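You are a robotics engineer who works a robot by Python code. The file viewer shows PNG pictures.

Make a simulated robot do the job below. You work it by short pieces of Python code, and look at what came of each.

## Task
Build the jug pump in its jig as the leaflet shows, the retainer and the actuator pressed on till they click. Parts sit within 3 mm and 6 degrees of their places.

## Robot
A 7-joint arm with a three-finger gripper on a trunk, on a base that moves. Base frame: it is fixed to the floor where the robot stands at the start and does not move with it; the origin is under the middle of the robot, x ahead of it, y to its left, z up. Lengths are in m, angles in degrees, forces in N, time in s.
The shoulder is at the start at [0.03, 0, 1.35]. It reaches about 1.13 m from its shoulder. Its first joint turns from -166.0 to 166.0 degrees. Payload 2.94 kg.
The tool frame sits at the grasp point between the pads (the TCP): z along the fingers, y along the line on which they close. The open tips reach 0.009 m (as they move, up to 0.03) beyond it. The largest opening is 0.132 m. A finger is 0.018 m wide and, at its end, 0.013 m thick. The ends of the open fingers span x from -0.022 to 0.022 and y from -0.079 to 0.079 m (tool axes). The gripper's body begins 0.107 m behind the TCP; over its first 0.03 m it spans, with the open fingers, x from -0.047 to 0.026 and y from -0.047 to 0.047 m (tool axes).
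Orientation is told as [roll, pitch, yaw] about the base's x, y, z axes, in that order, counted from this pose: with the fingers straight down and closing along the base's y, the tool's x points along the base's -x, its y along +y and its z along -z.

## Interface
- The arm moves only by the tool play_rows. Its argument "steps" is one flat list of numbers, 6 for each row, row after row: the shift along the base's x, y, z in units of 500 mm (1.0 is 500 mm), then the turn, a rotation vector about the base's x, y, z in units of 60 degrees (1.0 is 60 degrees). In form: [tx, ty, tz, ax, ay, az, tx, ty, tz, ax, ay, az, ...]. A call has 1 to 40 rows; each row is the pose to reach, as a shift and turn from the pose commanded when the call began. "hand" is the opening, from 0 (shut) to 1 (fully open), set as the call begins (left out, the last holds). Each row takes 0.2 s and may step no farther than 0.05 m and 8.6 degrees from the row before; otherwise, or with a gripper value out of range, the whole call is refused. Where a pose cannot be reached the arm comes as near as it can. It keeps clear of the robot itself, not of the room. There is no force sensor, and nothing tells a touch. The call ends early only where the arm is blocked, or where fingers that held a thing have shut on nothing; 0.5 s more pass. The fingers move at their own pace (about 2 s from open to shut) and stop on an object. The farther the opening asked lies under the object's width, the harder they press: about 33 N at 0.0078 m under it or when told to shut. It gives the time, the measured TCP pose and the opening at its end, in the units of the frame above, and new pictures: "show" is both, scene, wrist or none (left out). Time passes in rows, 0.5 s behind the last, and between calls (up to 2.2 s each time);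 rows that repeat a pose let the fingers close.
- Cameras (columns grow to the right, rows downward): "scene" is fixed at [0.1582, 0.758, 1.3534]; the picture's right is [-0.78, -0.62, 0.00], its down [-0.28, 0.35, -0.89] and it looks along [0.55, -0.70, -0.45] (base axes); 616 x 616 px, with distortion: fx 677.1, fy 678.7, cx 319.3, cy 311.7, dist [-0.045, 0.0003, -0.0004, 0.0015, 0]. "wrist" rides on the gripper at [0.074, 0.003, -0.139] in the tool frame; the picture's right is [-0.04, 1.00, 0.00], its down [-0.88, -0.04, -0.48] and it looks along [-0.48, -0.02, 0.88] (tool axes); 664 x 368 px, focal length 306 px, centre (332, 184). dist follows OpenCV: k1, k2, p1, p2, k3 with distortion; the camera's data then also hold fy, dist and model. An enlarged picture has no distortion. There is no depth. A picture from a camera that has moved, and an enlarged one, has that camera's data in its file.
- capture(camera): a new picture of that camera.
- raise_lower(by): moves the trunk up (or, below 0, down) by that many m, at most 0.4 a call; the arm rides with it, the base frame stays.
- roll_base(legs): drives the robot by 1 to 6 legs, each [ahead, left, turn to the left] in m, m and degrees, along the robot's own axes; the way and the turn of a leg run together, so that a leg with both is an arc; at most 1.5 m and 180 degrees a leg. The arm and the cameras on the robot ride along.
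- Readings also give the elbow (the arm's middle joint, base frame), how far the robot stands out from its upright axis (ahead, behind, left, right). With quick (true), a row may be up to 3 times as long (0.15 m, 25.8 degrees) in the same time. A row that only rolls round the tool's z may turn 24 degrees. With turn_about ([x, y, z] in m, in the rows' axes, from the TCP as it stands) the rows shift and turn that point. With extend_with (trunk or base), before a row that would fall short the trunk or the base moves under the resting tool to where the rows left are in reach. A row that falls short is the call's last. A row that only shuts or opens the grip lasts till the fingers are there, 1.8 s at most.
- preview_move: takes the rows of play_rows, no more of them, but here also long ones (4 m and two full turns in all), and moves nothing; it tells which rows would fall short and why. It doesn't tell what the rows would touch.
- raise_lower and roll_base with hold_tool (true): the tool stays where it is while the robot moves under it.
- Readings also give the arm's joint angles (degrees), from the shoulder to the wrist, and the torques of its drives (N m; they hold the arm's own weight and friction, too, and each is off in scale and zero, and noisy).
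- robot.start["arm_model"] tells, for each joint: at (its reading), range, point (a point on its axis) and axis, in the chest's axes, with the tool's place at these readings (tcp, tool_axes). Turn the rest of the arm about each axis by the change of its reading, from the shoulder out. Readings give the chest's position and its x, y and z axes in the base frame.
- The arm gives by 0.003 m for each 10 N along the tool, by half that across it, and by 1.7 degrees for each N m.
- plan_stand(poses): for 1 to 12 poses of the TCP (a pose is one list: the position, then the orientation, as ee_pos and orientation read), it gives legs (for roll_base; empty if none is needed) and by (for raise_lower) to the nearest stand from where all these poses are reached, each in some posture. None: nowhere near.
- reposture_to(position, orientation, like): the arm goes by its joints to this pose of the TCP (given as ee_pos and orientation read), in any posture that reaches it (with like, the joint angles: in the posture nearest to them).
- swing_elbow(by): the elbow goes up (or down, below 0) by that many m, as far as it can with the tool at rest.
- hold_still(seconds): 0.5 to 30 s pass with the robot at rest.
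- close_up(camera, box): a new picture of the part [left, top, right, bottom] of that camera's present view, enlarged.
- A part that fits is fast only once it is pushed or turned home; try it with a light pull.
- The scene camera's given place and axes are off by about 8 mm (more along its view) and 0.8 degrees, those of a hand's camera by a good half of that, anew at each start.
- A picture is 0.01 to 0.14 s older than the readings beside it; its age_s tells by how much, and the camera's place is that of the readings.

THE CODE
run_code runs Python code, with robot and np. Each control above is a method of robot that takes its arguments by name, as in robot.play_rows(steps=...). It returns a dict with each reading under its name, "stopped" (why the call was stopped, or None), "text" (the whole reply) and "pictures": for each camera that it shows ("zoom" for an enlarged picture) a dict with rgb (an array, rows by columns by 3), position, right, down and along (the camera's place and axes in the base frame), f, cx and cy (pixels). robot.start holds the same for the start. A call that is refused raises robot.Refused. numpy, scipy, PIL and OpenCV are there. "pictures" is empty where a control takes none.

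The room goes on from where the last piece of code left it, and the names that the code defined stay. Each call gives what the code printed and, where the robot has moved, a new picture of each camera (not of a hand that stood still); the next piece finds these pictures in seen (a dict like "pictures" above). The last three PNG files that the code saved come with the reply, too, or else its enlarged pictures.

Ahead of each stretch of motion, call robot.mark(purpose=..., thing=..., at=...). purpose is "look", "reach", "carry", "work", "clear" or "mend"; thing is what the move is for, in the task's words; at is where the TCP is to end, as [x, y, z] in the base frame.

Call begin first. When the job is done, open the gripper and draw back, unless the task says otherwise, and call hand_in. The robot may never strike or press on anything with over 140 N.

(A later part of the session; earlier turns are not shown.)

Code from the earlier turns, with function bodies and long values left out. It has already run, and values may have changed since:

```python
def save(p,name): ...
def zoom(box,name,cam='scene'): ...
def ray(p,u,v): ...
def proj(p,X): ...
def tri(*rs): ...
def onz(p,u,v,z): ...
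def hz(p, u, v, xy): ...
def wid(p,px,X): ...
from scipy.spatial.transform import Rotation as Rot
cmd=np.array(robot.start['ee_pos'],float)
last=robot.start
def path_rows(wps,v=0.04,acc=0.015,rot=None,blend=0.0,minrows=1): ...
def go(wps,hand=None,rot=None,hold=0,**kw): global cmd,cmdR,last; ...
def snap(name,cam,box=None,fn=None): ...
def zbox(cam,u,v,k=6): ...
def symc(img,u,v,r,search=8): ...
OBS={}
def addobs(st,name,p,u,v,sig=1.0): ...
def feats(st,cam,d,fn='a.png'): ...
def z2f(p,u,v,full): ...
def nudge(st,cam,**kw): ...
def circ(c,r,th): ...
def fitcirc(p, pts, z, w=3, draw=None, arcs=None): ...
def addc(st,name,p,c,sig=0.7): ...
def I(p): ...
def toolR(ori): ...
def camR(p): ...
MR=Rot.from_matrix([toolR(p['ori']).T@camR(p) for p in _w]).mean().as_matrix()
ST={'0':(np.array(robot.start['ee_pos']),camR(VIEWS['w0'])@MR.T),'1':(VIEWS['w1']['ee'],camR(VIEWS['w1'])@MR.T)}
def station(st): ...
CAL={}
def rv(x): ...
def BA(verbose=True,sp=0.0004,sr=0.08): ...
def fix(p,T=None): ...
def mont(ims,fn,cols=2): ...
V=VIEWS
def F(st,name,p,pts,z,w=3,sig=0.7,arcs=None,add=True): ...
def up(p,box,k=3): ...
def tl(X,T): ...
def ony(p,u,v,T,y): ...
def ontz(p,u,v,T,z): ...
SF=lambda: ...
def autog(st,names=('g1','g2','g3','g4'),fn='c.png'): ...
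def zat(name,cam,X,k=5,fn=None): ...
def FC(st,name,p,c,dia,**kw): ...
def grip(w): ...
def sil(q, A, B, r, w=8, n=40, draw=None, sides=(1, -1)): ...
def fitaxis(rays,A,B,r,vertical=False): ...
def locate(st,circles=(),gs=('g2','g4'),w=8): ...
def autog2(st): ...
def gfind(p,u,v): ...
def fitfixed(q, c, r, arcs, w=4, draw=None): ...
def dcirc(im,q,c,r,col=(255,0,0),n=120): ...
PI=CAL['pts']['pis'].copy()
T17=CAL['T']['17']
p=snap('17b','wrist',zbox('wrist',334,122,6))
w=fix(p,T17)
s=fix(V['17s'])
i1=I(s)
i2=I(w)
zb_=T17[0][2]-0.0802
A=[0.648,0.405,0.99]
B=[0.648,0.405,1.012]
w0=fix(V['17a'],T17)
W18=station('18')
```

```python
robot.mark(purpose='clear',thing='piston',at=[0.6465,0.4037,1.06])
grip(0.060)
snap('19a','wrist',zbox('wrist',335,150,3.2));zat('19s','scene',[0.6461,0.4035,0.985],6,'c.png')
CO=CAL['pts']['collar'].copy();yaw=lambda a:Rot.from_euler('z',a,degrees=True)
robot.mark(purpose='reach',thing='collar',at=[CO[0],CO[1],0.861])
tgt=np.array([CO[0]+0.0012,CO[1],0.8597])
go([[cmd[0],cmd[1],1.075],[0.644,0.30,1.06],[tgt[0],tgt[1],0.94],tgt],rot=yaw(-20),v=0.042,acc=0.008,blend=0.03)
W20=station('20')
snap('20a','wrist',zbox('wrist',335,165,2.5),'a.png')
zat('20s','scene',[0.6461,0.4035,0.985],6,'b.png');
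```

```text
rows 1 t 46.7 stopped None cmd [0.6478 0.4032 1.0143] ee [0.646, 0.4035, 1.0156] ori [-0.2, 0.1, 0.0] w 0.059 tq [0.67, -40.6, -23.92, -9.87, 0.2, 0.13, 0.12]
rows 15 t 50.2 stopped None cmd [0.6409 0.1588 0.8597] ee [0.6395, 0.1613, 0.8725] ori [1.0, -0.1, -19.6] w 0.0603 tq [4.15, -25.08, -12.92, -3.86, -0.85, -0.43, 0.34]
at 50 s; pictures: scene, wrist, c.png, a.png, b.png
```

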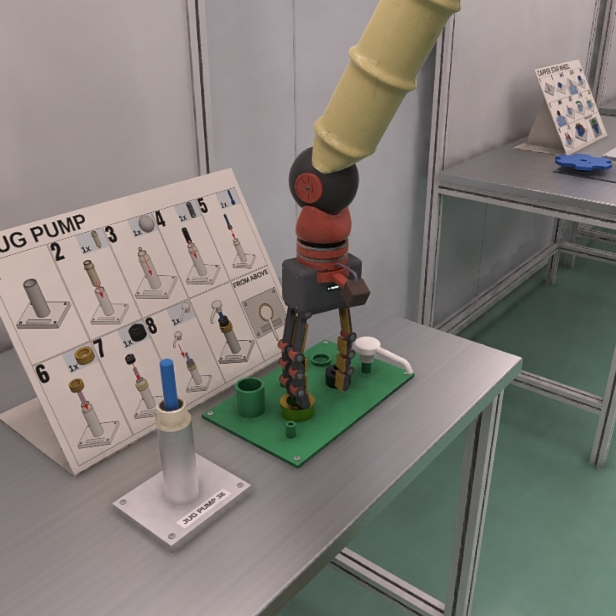

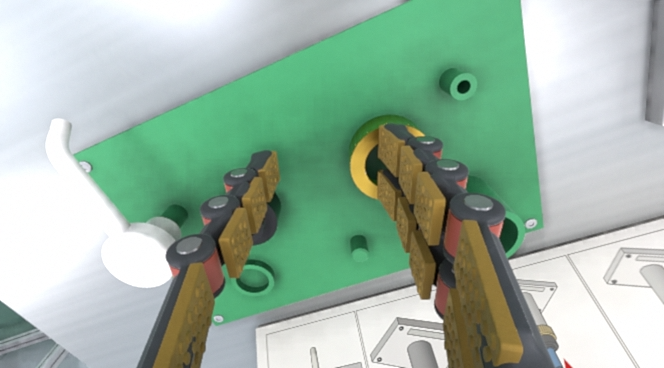

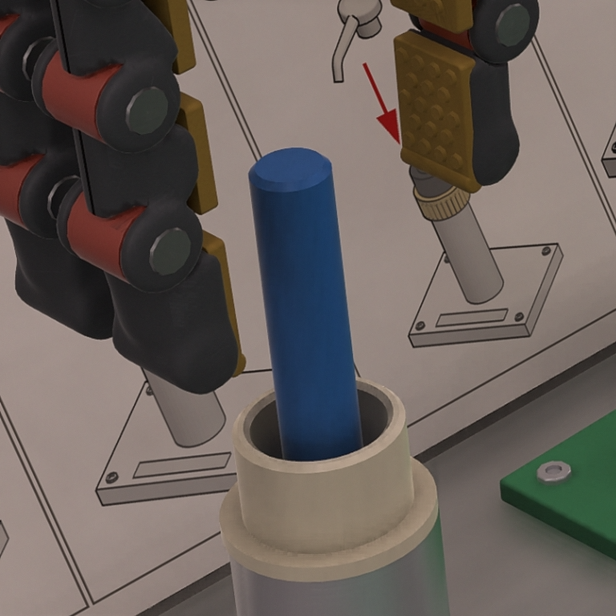

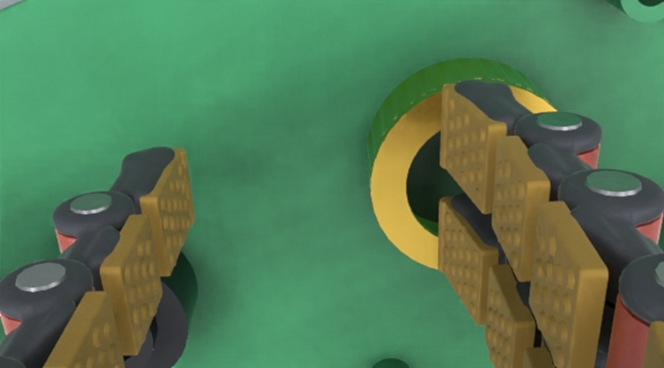

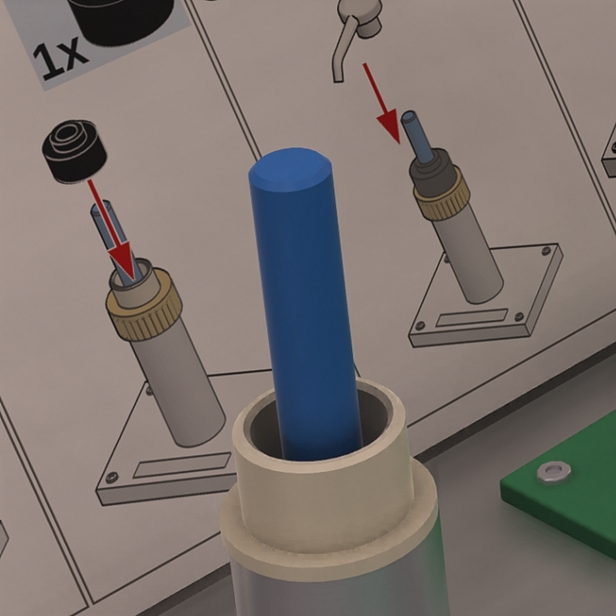

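```python
print(last['text'])
robot.mark(purpose='mend',thing='collar',at=[0.6397,0.1588,0.895])
go(cmd+[0,0,0.033],v=0.012,acc=0.005)
W21=station('21')
snap('21a','wrist',zbox('wrist',335,165,1.8),'a.png')
zat('21s','scene',[0.645,0.14,0.86],4,'b.png');
```

```text
t: 50.2
ee_pos: [0.6395, 0.1613, 0.8725]
orientation: [1.0, -0.1, -19.6]
grip_width: 0.0603
joint angles: [-14.3, 48.1, 34.7, 69.1, 2.1, 27.5, 32.1]
joint torques: [4.15, -25.08, -12.92, -3.86, -0.85, -0.43, 0.34]
elbow: [0.4124, 0.0994, 1.4866]
joints allow a turn about the tool's z of: [130.0, -200.0]
trunk travel left (down, up): [-0.414, 0.126]
robot x, y, heading: [-0.002, -0.0021, 0.2]
stands out: [0.698, 0.27, 0.292, 0.27]
chest position: [0.0043, 0.0041, 1.3499]
chest axes: [[1.0, 0.0003, -0.0028], [-0.0003, 1.0, -0.0023], [0.0028, 0.0023, 1.0]]
rows 5 t 51.8 stopped None cmd [0.6409 0.1588 0.8927] ee [0.6385, 0.1589, 0.8944] ori [-0.1, 0.2, -20.1] w 0.059 tq [0.16, -36.56, -21.36, -6.94, 0.06, 0.05, 0.1]
at 52 s; pictures: scene, wrist, a.png, b.png
```

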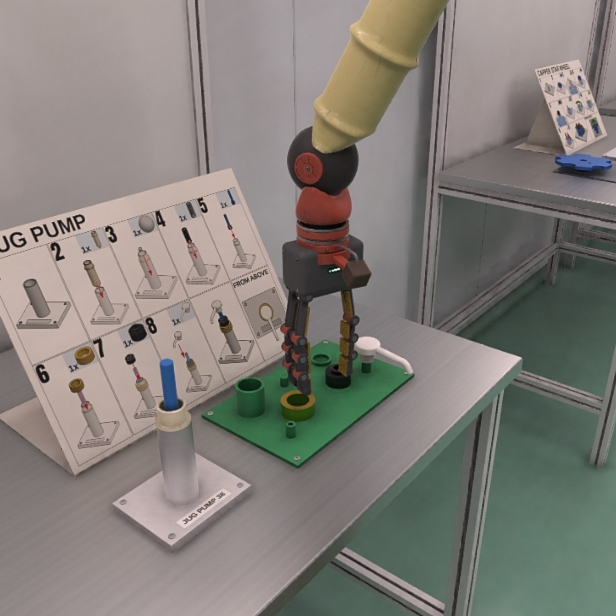

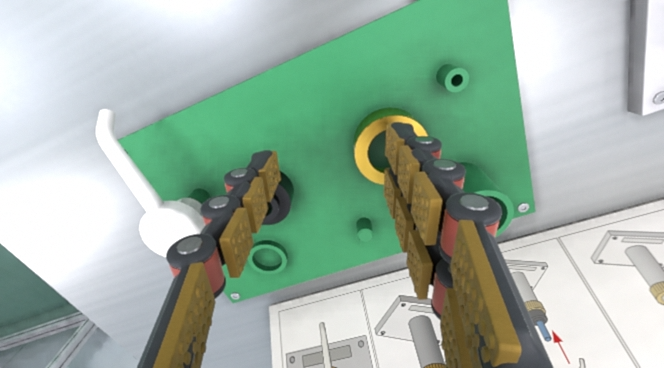

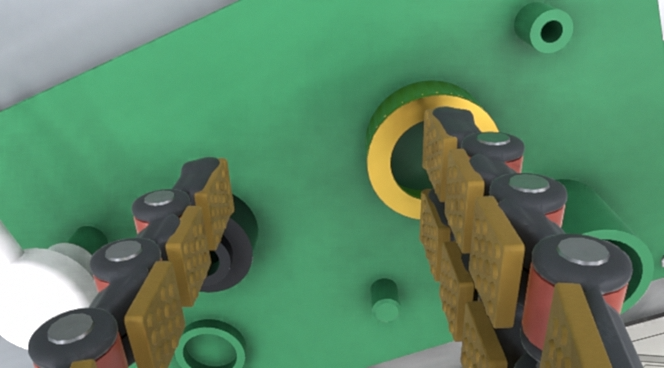

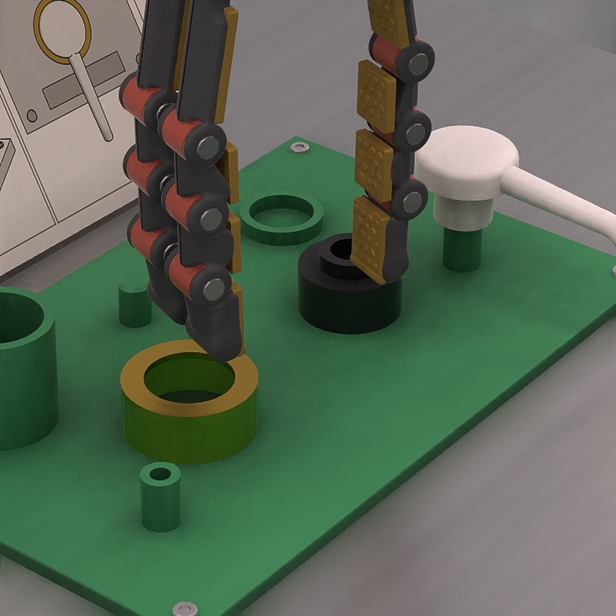

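```python
ims=[];q=fix(W21);P=CAL['pts']
feats('21','wrist',{n:tuple(proj(q,P[n]))+(6,) for n in('t_fl','t_fr')},'b.png')
c,r=F('21','c2',V['21s'],[(121,378),(189,339),(258,378),(189,417)],P['collar'][2],add=False);CO2=c
F('21','c2',zat('21col','wrist',c,4),proj(fix(V['21col']),circ(c,0.023,np.linspace(0,6,8))),c[2],w=8,arcs=[(110,320)],add=False)
s=fix(V['21s']);im=ims[0];RT=P['ret'];dcirc(im,s,RT,0.011,(0,255,255));dcirc(im,s,[RT[0],RT[1],0.8362],0.0185,(0,255,255))
mont(ims,'a.png')
def clear_(c,th,op,obst):
    # least distance of the finger footprints (with knuckles) from round obstacles
    R=np.array([[np.cos(th),-np.sin(th)],[np.sin(th),np.cos(th)]]);out=[]
    for (x,y,r,t) in obst:
        l=R.T@(np.array([x,y])-c[:2]);ds=[]
        for hx,y0,y1 in((0.024,op/2,op/2+t),(0.011,-op/2-t,-op/2)):
            ds.append(np.hypot(max(abs(l[0])-hx,0),max(y0-l[1],l[1]-y1,0))-r)
        out.append(min(ds)*1e3)
    return np.round(out,1)
ob=[(0.6274,0.2388,0.0064,0.015),(0.7074,0.229,0.0195,0.022),(0.7128,0.154,0.006,0.015),(RT[0],RT[1],0.0185,0.02)]
for a in range(-90,91,10): print(a,clear_(CO2,np.radians(a),0.060,ob))
```

```text
21 scene c2 [0.6547 0.1922 0.8543] 46.38 0.03
21 wrist c2 [0.6541 0.1926 0.8543] 46.33 0.07
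-90 [29.3 -6.7 13.3 55.7]
-80 [ 34.8 -12.5  18.4  62.3]
-70 [40.4 -9.4 25.8 59.1]
-60 [36.2 -7.4 32.1 52.8]
-50 [29.6 -7.4 37.8 44.3]
-40 [22.9 -9.4 44.1 36.3]
-30 [ 16.8 -12.5  50.8  29.6]
-20 [11.2 -6.5 52.4 25.1]
-10 [ 4.6  2.  46.9 23.6]
0 [-2.8  9.2 41.1 24.7]
10 [-0.8 14.9 33.7 23.9]
20 [ 1.7 20.9 26.4 24.1]
30 [ 2.6 27.5 20.5 27.6]
40 [ 1.8 34.1 17.4 33.6]
50 [-0.5 33.3 18.1 41.2]
60 [-3.1 27.8 18.4 49.6]
70 [ 4.1 22.1 17.2 57. ]
80 [10.8 14.9 19.1 62.4]
90 [16.4  6.3 24.2 58.2]
at 52 s; pictures: b.png, a.png
```

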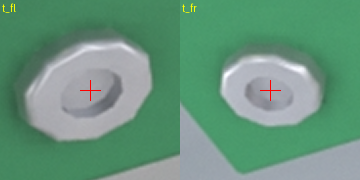

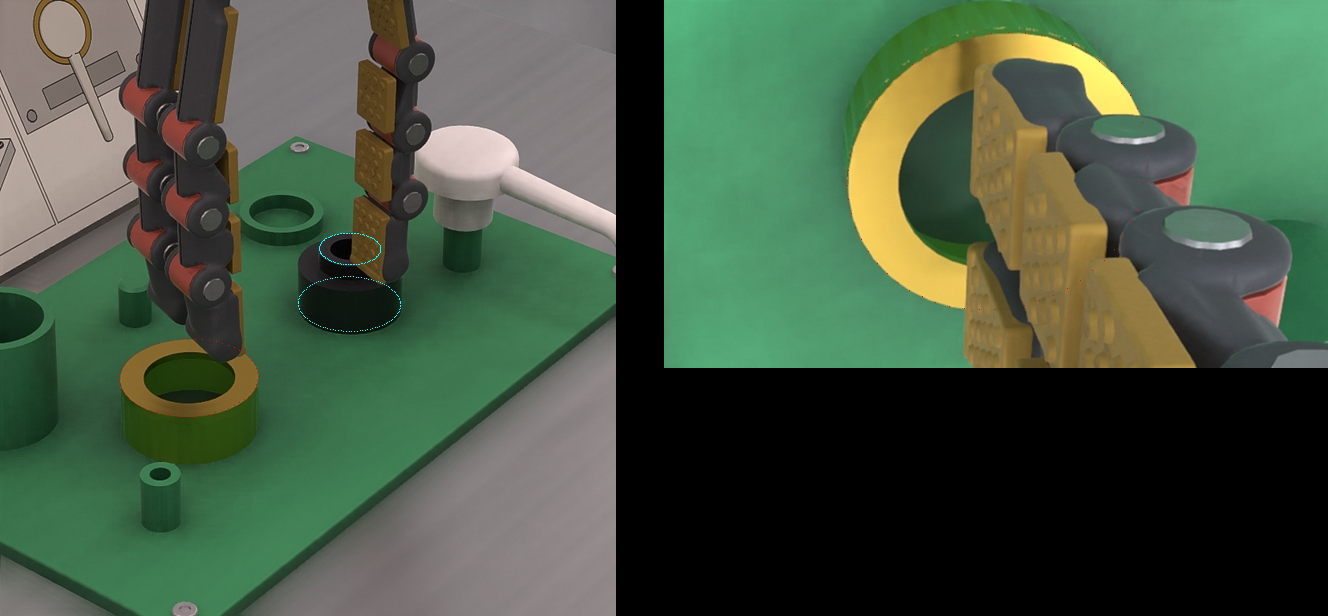

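```python
for n in('t_fl','t_fr'):OBS[('21','wrist',n)]['h']=46
nudge('21','wrist',t_fl=(91,95),t_fr=(89,96))
robot.mark(purpose='mend',thing='collar',at=[CO2[0],CO2[1],0.862])
go([CO2[0]+0.0017,CO2[1],0.8827],rot=yaw(-8),hand=0.055/0.1324,v=0.012,acc=0.004)
W22=station('22');ims=[]
c,r=F('22','c2',zat('22col','wrist',CO2,3),proj(fix(V['22col']),circ(CO2,0.023,np.linspace(0,6,8))),CO2[2],w=8,add=False)
print(tl(c,ST['22']));mont(ims,'a.png',1)
zat('22s','scene',CO2+[0,0.01,0.01],5,'b.png');
```

```text
rows 6 t 53.2 stopped None cmd [0.6564 0.1922 0.8827] ee [0.6544, 0.192, 0.8842] ori [-0.2, 0.0, -8.1] w 0.0543 tq [0.2, -39.62, -22.13, -7.5, 0.26, 0.1, 0.06]
22 wrist c2 [0.6541 0.1917 0.8543] 46.22 0.01
[ 0.0003 -0.0003  0.0299]
at 53 s; pictures: scene, wrist, a.png, b.png
```

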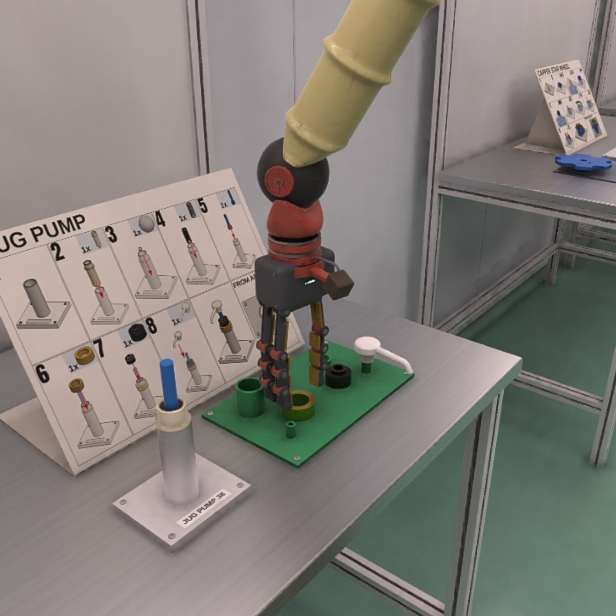

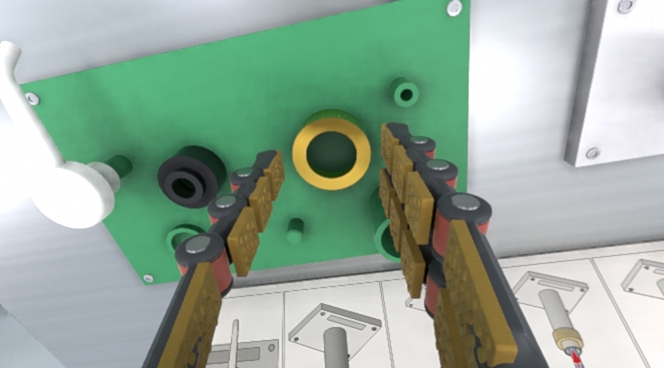

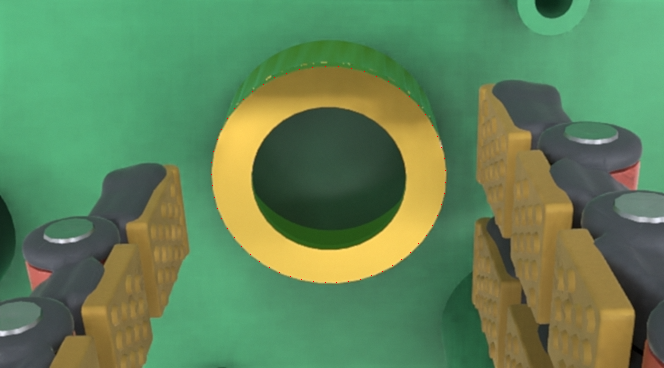

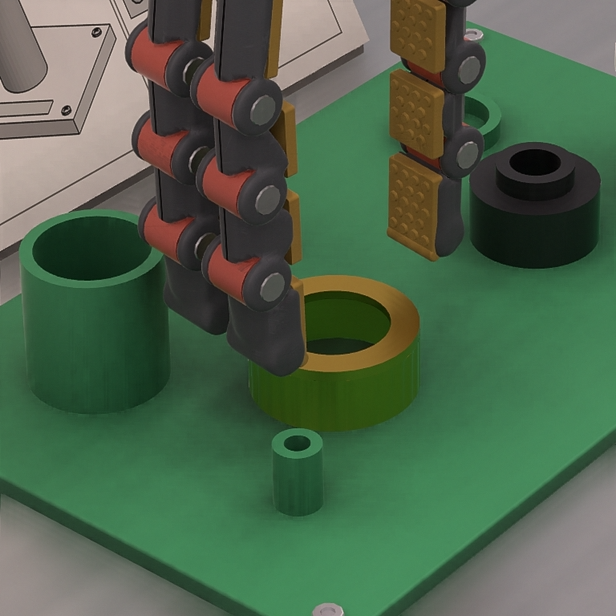

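```python
ims=[];q=fix(W22);P=CAL['pts'];locate('22',[('ret',0.0146)])
feats('22','wrist',{n:tuple(proj(q,P[n]))+(7,) for n in('t_nr','t_fr','j_fr')},'c.png')
snap('22act','wrist',[0,30,370,235])
robot.mark(purpose='reach',thing='collar',at=[CO2[0],CO2[1],0.861])
go(cmd+[0,0,-0.023],v=0.008,acc=0.004)
assert last['ee_pos'][2]<0.8635
grip(0.040)
W23=station('23')
snap('23a','wrist',zbox('wrist',335,170,3),'a.png');zat('23s','scene',CO2+[0,0.01,0.01],5,'b.png');
```

```text
22 wrist ret [0.6572 0.099  0.8593] 14.69 0.01
rows 4 t 54.4 stopped None cmd [0.6564 0.1922 0.8597] ee [0.6536, 0.1918, 0.8615] ori [-0.1, 0.0, -8.1] w 0.0543 tq [1.26, -38.9, -20.9, -7.0, 0.14, 0.04, 0.03]
rows 1 t 55.8 stopped None cmd [0.6564 0.1922 0.8597] ee [0.6548, 0.1919, 0.8616] ori [-0.2, 0.0, -8.1] w 0.0453 tq [1.01, -38.91, -21.11, -6.56, 0.12, 0.02, 0.08]
at 56 s; pictures: scene, wrist, c.png, a.png, b.png
```

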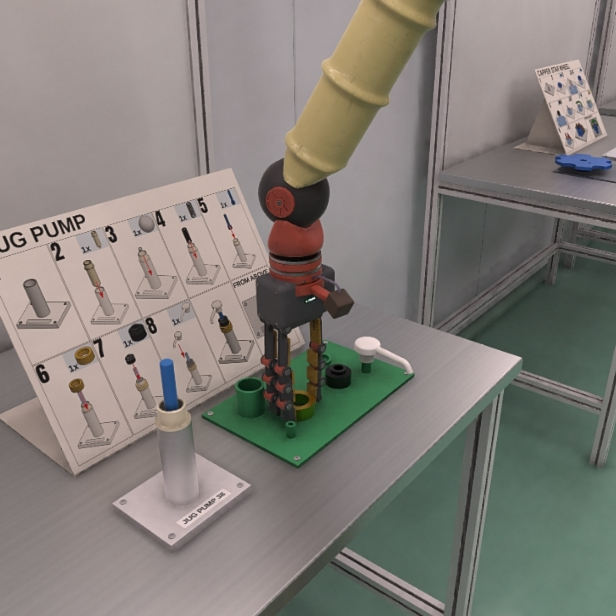

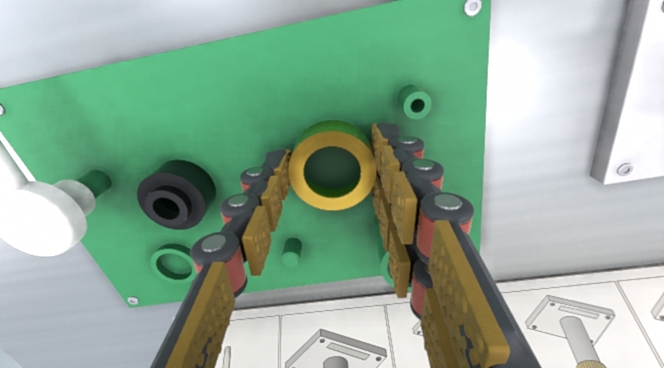

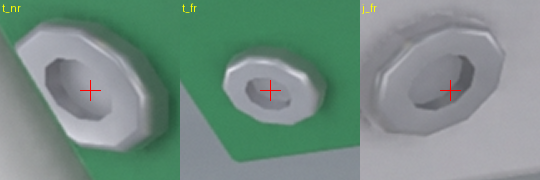

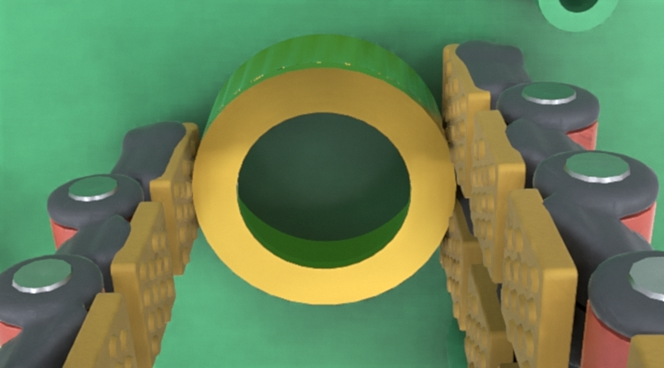

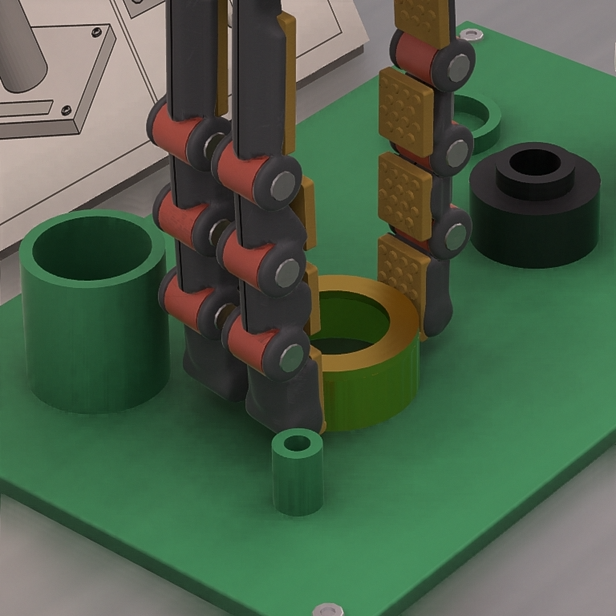

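```python
for n in('t_nr','t_fr','j_fr'):OBS[('22','wrist',n)]['h']=54
nudge('22','wrist',t_nr=(78,89),t_fr=(89,93),j_fr=(81,83))
ST['18']=(W18['ee'],camR(W18)@MR.T)
w=fix(V['19a']);s=fix(V['20s']);im=I(w)
X=onz(s,290.5,165,1.016);print(X,proj(w,X));im.save('c.png')
robot.mark(purpose='carry',thing='collar',at=[0.6462,0.4037,0.954])
go([[cmd[0],cmd[1],0.93],[0.652,0.27,1.075],[0.6478,0.4035,1.085],[0.6478,0.4035,0.975]],rot=yaw(0),v=0.04,acc=0.006,blend=0.035)
W24=station('24')
snap('24a','wrist',zbox('wrist',335,170,3),'a.png');zat('24s','scene',[0.6461,0.4035,0.97],5.5,'b.png');
```

```text
[0.6427 0.4064 1.016 ] [337.6997 261.0276]
rows 18 t 59.8 stopped None cmd [0.6478 0.4035 0.975 ] ee [0.6459, 0.4026, 0.9757] ori [-0.1, -0.1, -0.4] w 0.0453 tq [1.45, -41.57, -24.0, -9.33, 0.24, 0.01, 0.15]
at 60 s; pictures: scene, wrist, c.png, a.png, b.png
```

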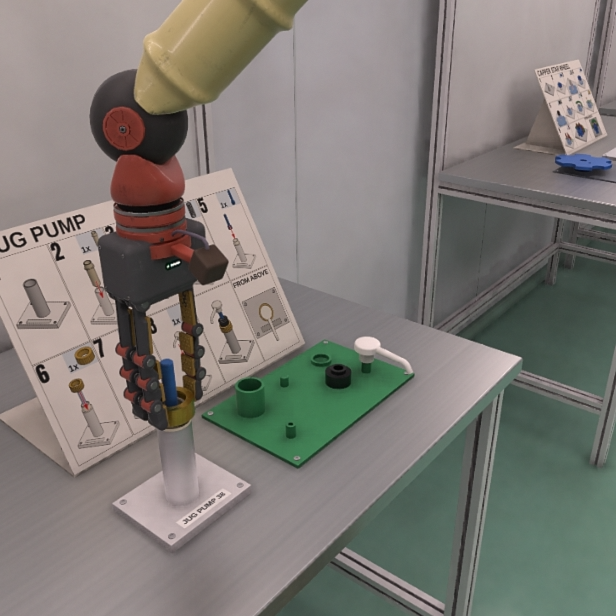

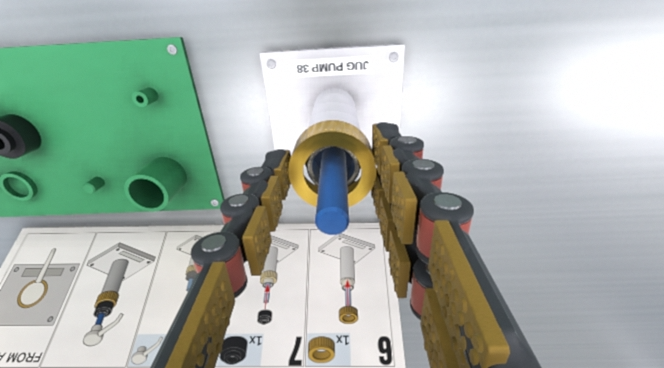

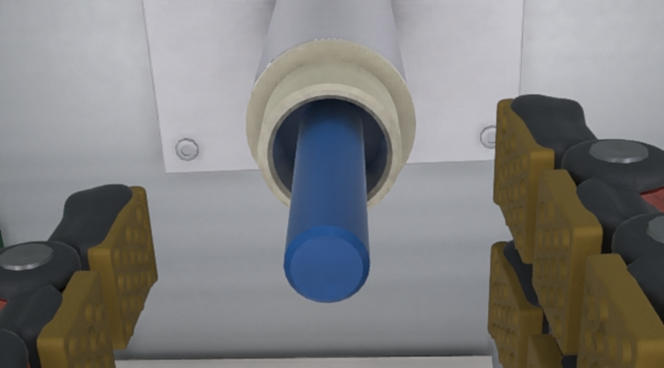

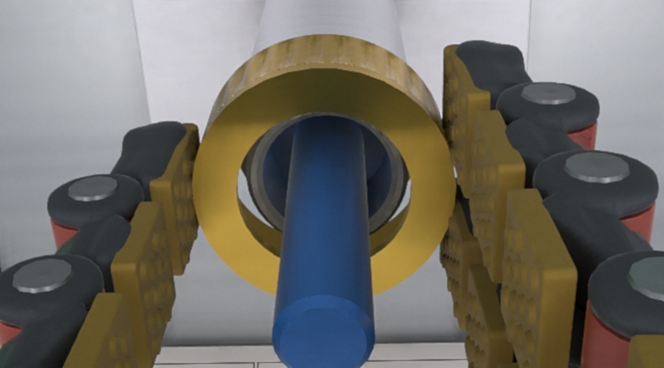

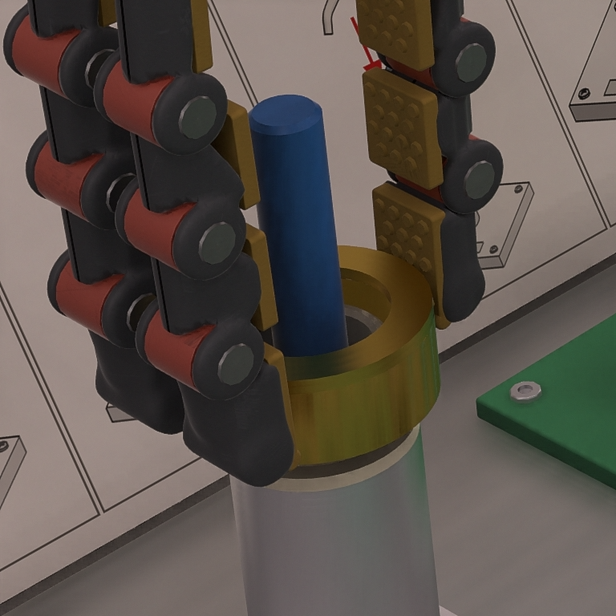

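```python
ims=[];autog2('24');q=fix(W24);P=CAL['pts']
feats('24','wrist',{n:tuple(proj(q,P[n]))+(5,) for n in('t_nl','t_fl','j_nr','j_nl')},'c.png')
for n in('j_nr','j_nl'):OBS[('24','wrist',n)]['s']*=4
BA(False);T24=CAL['T']['24'];J=CAL['pts']['jig'].copy();print(T24[0],J)
p=snap('24b','wrist',zbox('wrist',333,168,4));w=fix(p,T24);s=fix(V['24s']);i1=I(w);i2=I(s)
zc_=T24[0][2]-0.0073
pts=lambda q,c,r:proj(q,circ(np.array(c),r,np.linspace(0,6,8)))
print('collar outer',fitcirc(w,pts(w,[T24[0][0],T24[0][1],zc_],0.0231),zc_,w=8,arcs=[(120,60)],draw=i1))
print('collar hole',fitcirc(w,pts(w,[T24[0][0],T24[0][1],zc_],0.0153),zc_,w=6,arcs=[(130,50)],draw=i1))
w0=fix(V['24a'],T24);Q=[proj(w,onz(w0,u,v,0.9608)) for u,v in[(262,172),(390,170),(285,209),(371,210)]]
print('bore',fitcirc(w,Q,0.9608,w=3,arcs=[(140,230),(310,40)],draw=i1))
print('scene collar',fitcirc(s,pts(s,[T24[0][0],T24[0][1],zc_],0.0231),zc_,w=6,arcs=[(290,100)],draw=i2))
w19=fix(V['19a']);print('bore19',fitcirc(w19,[(275,152),(330,99),(387,150),(370,190)],0.9608,w=3,arcs=[(140,40)]))
print('stem top',tri(ray(w19,327,266),ray(fix(V['20s']),290.5,165)),tri(ray(w0,324,341),ray(s,286,111)))
i1.save('a.png');i2.save('b.png')
```

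```text
g1 [-4.7 -3.4] g2 [-3.7 -3. ] g3 [-4.6 -3.5] g4 [-3.9 -3.2] 
[0.6463 0.4028 0.9762] [0.646  0.4036 0.9408]
collar outer (array([0.6464, 0.4032, 0.9689]), np.float64(0.0231296793948294), 0.21681468640342783)
collar hole (array([0.6464, 0.4032, 0.9689]), np.float64(0.015393137998269819), 0.23407166715658495)
bore (array([0.645 , 0.4036, 0.9608]), np.float64(0.01163501700748141), 0.7045316456664612)
scene collar (array([0.6462, 0.4035, 0.9689]), np.float64(0.023219221135090437), 0.12928725665017154)
bore19 (array([0.6456, 0.4044, 0.9608]), np.float64(0.011891936552617482), 0.00297901907163663)
stem top (array([0.6445, 0.4048, 1.0144]), [0.0001860142444714475, 0.00018601424447147214]) (array([0.6459, 0.4039, 1.0134]), [0.000130345803390409, 0.00013034580339022804])
at 60 s; pictures: c.png, a.png, b.png
```

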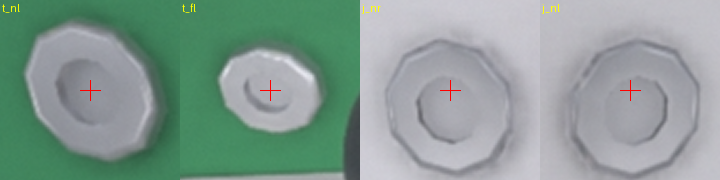

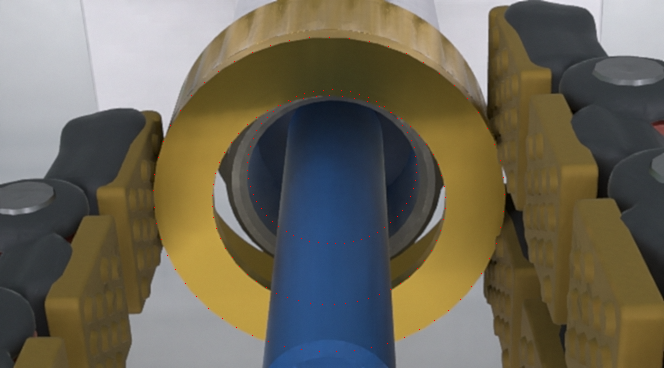

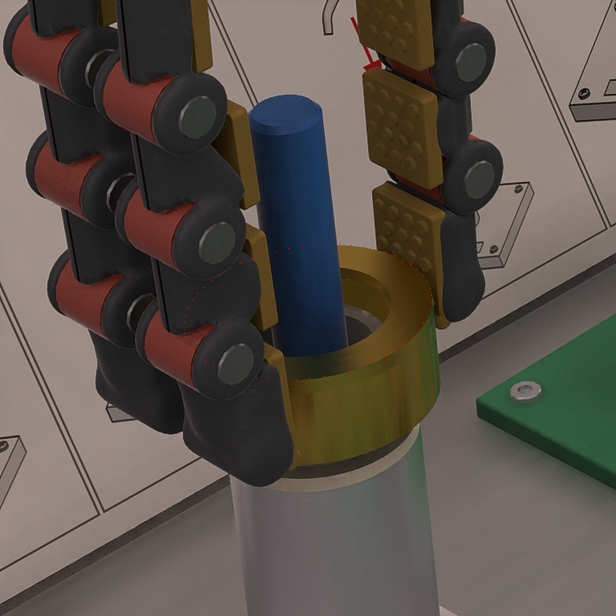

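```python
for n in('t_nl','t_fl','j_nr','j_nl'):OBS[('24','wrist',n)]['h']=39
nudge('24','wrist',t_nl=(86,92),t_fl=(88,93),j_nr=(87,110),j_nl=(96,110))
for n in('j_nr','j_nl'):OBS[('24','wrist',n)]['s']/=4
robot.mark(purpose='carry',thing='collar',at=[0.6457,0.4032,0.9545])
c0=cmd.copy()
go([c0+[-0.0005,0.0003,-0.002],c0+[-0.0005,0.0003,-0.0218]],v=0.005,acc=0.002)
W25=station('25')
snap('25a','wrist',zbox('wrist',335,170,3),'a.png');zat('25s','scene',[0.6461,0.4035,0.96],5.5,'b.png');
```

```text
rows 6 t 61.2 stopped None cmd [0.6473 0.4038 0.9532] ee [0.6456, 0.4039, 0.9558] ori [-0.1, -0.1, -0.4] w 0.0453 tq [1.9, -42.1, -23.57, -9.55, 0.21, -0.04, 0.13]
at 61 s; pictures: scene, wrist, a.png, b.png
```

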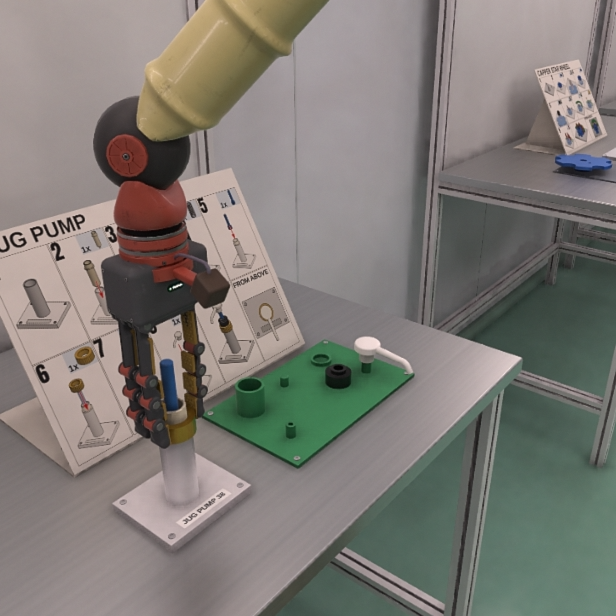

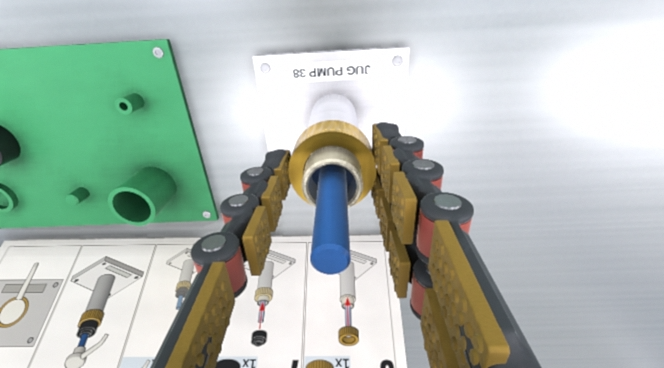

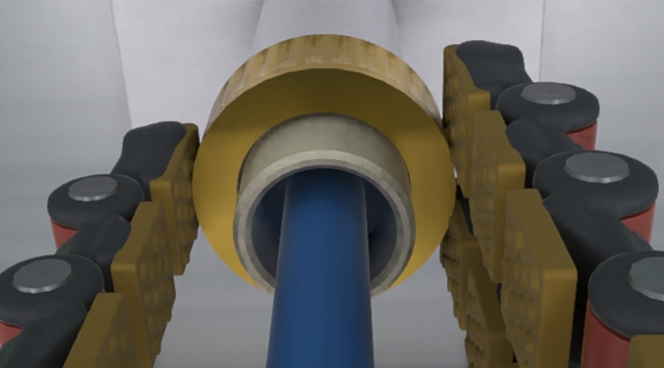

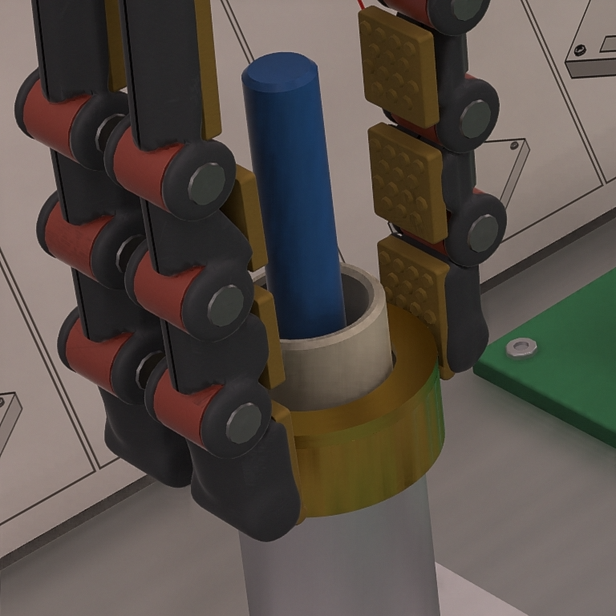

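```python
robot.mark(purpose='clear',thing='collar',at=[0.6457,0.4035,1.06])
grip(0.053)
zat('26s','scene',[0.6461,0.4035,0.96],5.5,'b.png')
BA();P=CAL['pts'];RT=P['ret'].copy()
s=fix(V['sret']);w=fix(V['16act'],CAL['T']['16'])
for z in(0.876,0.879,0.882):
    c,r,e=fitcirc(w,[(176,70),(340,256),(484,95)],z,w=4,arcs=[(-25,205)]);print(c,r,e,proj(s,c))
AC=c.copy()
for n,u,v in[('sleeve bottom',497.5,335),('head bottom',502,273),('head top',502.5,234)]:print(n,hz(s,u,v,AC))
ob=[(AC[0],AC[1],0.0192,0.022),(0.713,0.0693,0.016,0.015),(0.7128,0.154,0.006,0.015)]
for a in range(10,61,5): print(a,clear_(RT,np.radians(a),0.053,ob))
save(V['22act'],'a.png')
```

```text
rows 1 t 62.0 stopped None cmd [0.6473 0.4038 0.9532] ee [0.646, 0.4043, 0.9557] ori [-0.2, 0.0, 0.0] w 0.0528 tq [1.24, -41.64, -23.27, -8.98, 0.2, -0.01, 0.02]
cost 52.354895476588304
scene [-1.2916  8.7082  6.5492] [-0.3743 -0.3181  0.4415] wrist [-1.835   3.6363  1.1049] [ 0.8515 -0.0865  0.016 ] sd [0.2463 0.142  0.2775] [0.04   0.0594 0.0477]
0 [-0.0574 -0.0475  0.3527] [ 0.079 -0.052 -0.036]
1 [-0.2868 -0.5624 -0.719 ] [-0.0322  0.0095 -0.0197]
11 [-0.6072 -0.1051 -0.0322] [-0.004   0.0485 -0.0985]
12 [-0.1853  0.5954 -0.4309] [-0.0012 -0.0169  0.0083]
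13 [ 0.6141 -0.1263  0.7635] [-0.0364 -0.0087  0.0596]
15 [ 0.0576 -0.2413  0.9058] [ 0.0735  0.0054 -0.0113]
16 [-0.1803 -0.2766  0.3827] [-0.0409  0.0867  0.0403]
17 [-0.5827 -0.5726 -0.3442] [-0.0963  0.024  -0.0096]
2 [0.3597 0.3668 0.0186] [0.0497 0.0378 0.0712]
21 [ 0.2683 -0.1971  0.0455] [ 0.0049 -0.0137 -0.0315]
22 [0.2433 0.3459 0.4933] [ 0.0037 -0.0582 -0.0343]
24 [0.2049 0.3147 0.4859] [-0.0318  0.015   0.0645]
3 [-0.3901  0.3632 -0.5417] [-0.0123  0.0038  0.0109]
5 [ 0.1423  0.1919 -1.4603] [ 0.035  -0.102   0.0267]
7 [-0.4644  0.197   0.0675] [-0.0533  0.0472 -0.0538]
8 [ 1.1214 -0.2773 -0.3809] [ 0.019  -0.0166  0.0011]
ball [0.627  0.2388 0.8582] [0.2891 0.222  0.3925]
body [0.7072 0.2291 0.9479] [0.2647 0.1952 0.3339]
collar [0.6395 0.1588 0.8542] [0.2676 0.1973 0.3124]
f1 [ 0.0105 -0.0379 -0.009 ] [0.0981 0.1595 0.1   ]
f2 [ 0.0105 -0.0386 -0.0349] [0.2642 0.1886 0.3003]
f3 [ 0.0105 -0.0392 -0.0609] [0.1824 0.1653 0.2299]
f4 [ 0.0236  0.0379 -0.009 ] [0.2156 0.1454 0.1922]
f5 [ 0.0236  0.0385 -0.0348] [0.2318 0.1456 0.2543]
f6 [ 0.0236  0.0393 -0.0609] [0.212  0.1469 0.2268]
g1 [-0.017   0.0462 -0.1692] [0.2065 0.2971 0.2791]
g2 [ 0.017   0.0462 -0.1692] [0.1982 0.3023 0.2904]
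g3 [-0.017   0.0462 -0.1293] [0.1968 0.2832 0.2647]
g4 [ 0.017   0.0462 -0.1293] [0.189  0.289  0.2755]
j_fl [0.6868 0.4546 0.8425] [0.3658 0.2969 0.3707]
j_fr [0.6875 0.3528 0.8425] [0.3199 0.2375 0.3698]
j_nl [0.6049 0.4541 0.8425] [0.3496 0.2723 0.3724]
j_nr [0.6055 0.3523 0.8425] [0.3033 0.2313 0.36  ]
jig [0.6461 0.4036 0.9407] [0.3106 0.2315 0.3146]
pis [0.713  0.0692 0.9172] [0.3259 0.3124 0.3763]
ret [0.6577 0.0989 0.8592] [0.277  0.2225 0.3305]
t_fl [0.7427 0.2702 0.8368] [0.3303 0.2481 0.3416]
t_fr [0.7446 0.0185 0.8368] [0.4055 0.3371 0.3467]
t_nl [0.591  0.2694 0.8368] [0.2824 0.2141 0.3354]
t_nr [0.5927 0.0176 0.8368] [0.3336 0.3246 0.3452]
big []
[0.6427 0.048  0.876 ] 0.019812432871990332 0.45640979728253256 [504.2213 259.8677]
[0.6427 0.0485 0.879 ] 0.019478756208001744 0.4564097978053078 [503.5498 249.8494]
[0.6427 0.0489 0.882 ] 0.01914507954399462 0.45640979886966454 [502.876  239.7973]
sleeve bottom 0.8552783365979393
head bottom 0.8727639490885868
head top 0.8835991946007574
10 [-6.8 22.3 34. ]
15 [-2.8 18.8 37.5]
20 [ 1.  15.3 40.6]
25 [ 4.5 12.  43.2]
30 [ 7.8  9.1 45.7]
35 [10.7  6.6 48.3]
40 [13.4  4.8 51.1]
45 [15.8  3.9 54.1]
50 [18.2  4.  57.1]
55 [20.6  4.8 60.2]
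60 [23.1  5.2 58.6]
at 62 s; pictures: scene, wrist, b.png, a.png
```

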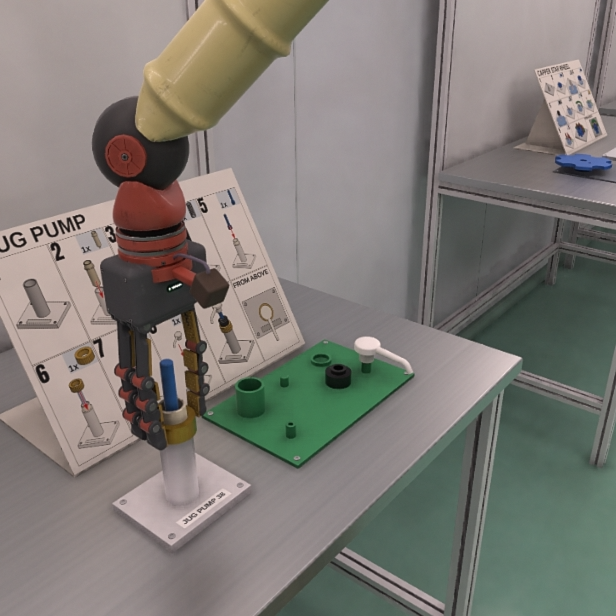

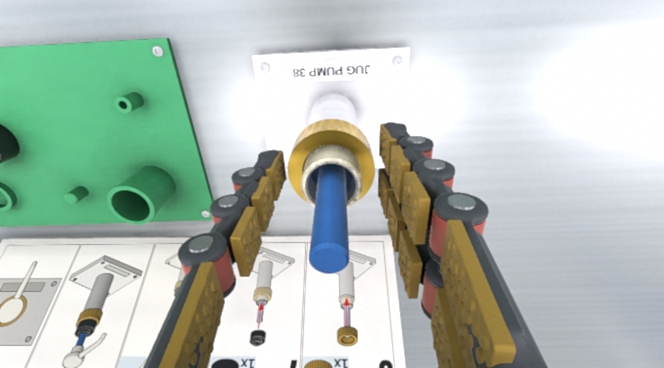

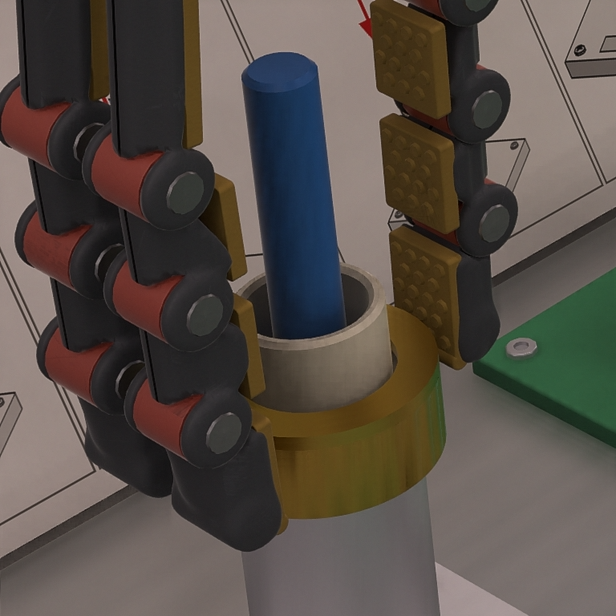

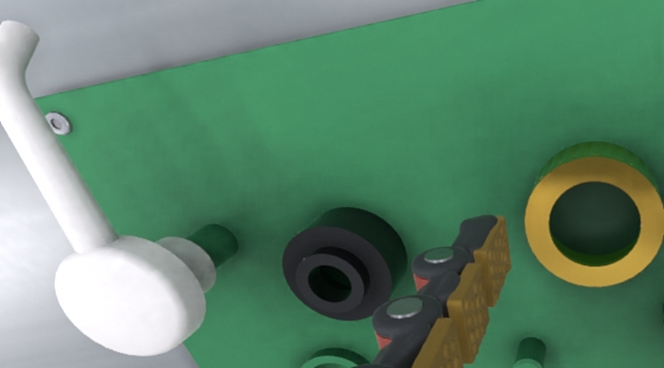

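```python
robot.mark(purpose='reach',thing='retainer',at=[RT[0],RT[1],0.861])
tgt=np.array([RT[0]+0.0017,RT[1],0.911])
go([[cmd[0],cmd[1],1.075],[0.650,0.30,1.06],[tgt[0],tgt[1],0.96],tgt],rot=yaw(32),v=0.042,acc=0.007,blend=0.03)
W27=station('27');ims=[]
locate('27',[('ret',0.0146)],w=10);print(tl(RT,ST['27']))
ims.append(I(zat('27act','wrist',AC+[-0.025,0,0],2.2)));mont(ims,'a.png',1)
zat('27s','scene',[0.6461,0.4035,0.97],5.5,'b.png');
```

```text
rows 17 t 65.9 stopped None cmd [0.6594 0.0989 0.911 ] ee [0.6581, 0.0993, 0.9132] ori [-0.2, 0.0, 32.0] w 0.0528 tq [-0.08, -37.36, -20.61, -6.35, -0.01, 0.1, 0.08]
27 wrist ret [0.6581 0.0992 0.8592] 14.81 0.02
[0.0005 0.0001 0.054 ]
at 66 s; pictures: scene, wrist, a.png, b.png
```

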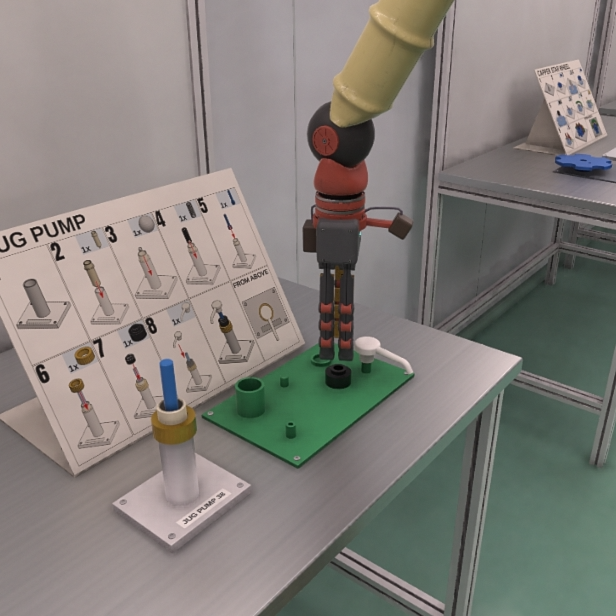

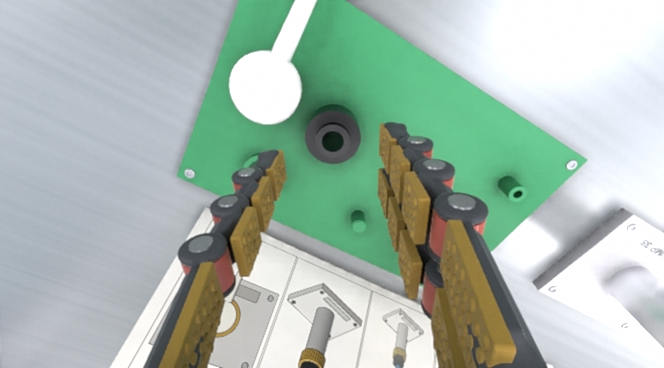

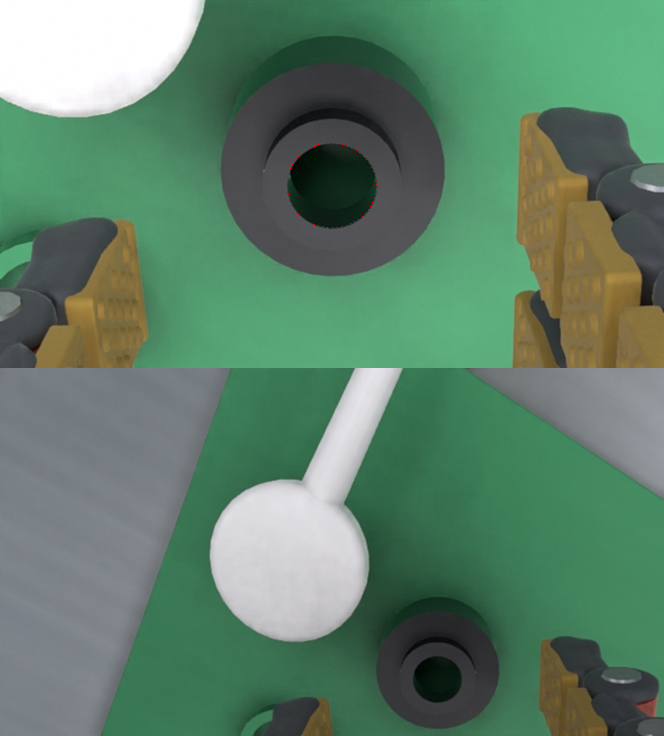

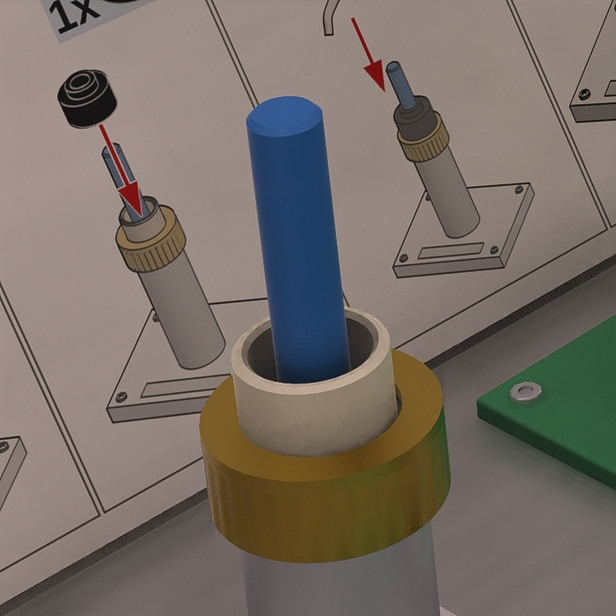

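```python
q=fix(W27);feats('27','wrist',{n:tuple(proj(q,P[n]))+(6,) for n in('t_nl','t_fr')},'c.png')
s=fix(V['27s'])
for z in(0.946,0.947,0.948):print('collar top',fitcirc(s,[(200,430),(322,480),(443,395),(420,358)],z,w=3,arcs=[(310,200)]))
print('mouth',fitcirc(s,[(240,352),(305,383),(383,335),(365,313)],0.9615,w=2,arcs=[(0,180)]))
robot.mark(purpose='reach',thing='retainer',at=[RT[0],RT[1],0.8625])
go(cmd+[-0.0003,-0.0002,-0.0505],v=0.012,acc=0.004)
assert last['ee_pos'][2]<0.865
grip(0.028)
W28=station('28')
snap('28a','wrist',zbox('wrist',335,170,3.5),'a.png');zat('28s','scene',RT,6,'b.png');
```

```text
collar top (array([0.6464, 0.4032, 0.946 ]), np.float64(0.023183206005457275), 0.01778293446720083)
collar top (array([0.6452, 0.4041, 0.947 ]), np.float64(0.023127201044675822), 0.01778293447799629)
collar top (array([0.644, 0.405, 0.948]), np.float64(0.023071196083912098), 0.017782934518067593)
mouth (array([0.6464, 0.4041, 0.9615]), np.float64(0.012895832762454762), 0.03247770728258681)
rows 7 t 67.7 stopped None cmd [0.6591 0.0987 0.8605] ee [0.6569, 0.0988, 0.8618] ori [-0.2, 0.0, 32.0] w 0.0528 tq [1.55, -37.89, -21.25, -6.6, 0.14, 0.11, 0.13]
rows 1 t 68.9 stopped None cmd [0.6591 0.0987 0.8605] ee [0.6572, 0.099, 0.8619] ori [-0.2, 0.1, 32.0] w 0.0367 tq [0.57, -37.12, -20.68, -6.47, 0.08, 0.1, 0.18]
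at 69 s; pictures: scene, wrist, c.png, a.png, b.png
```

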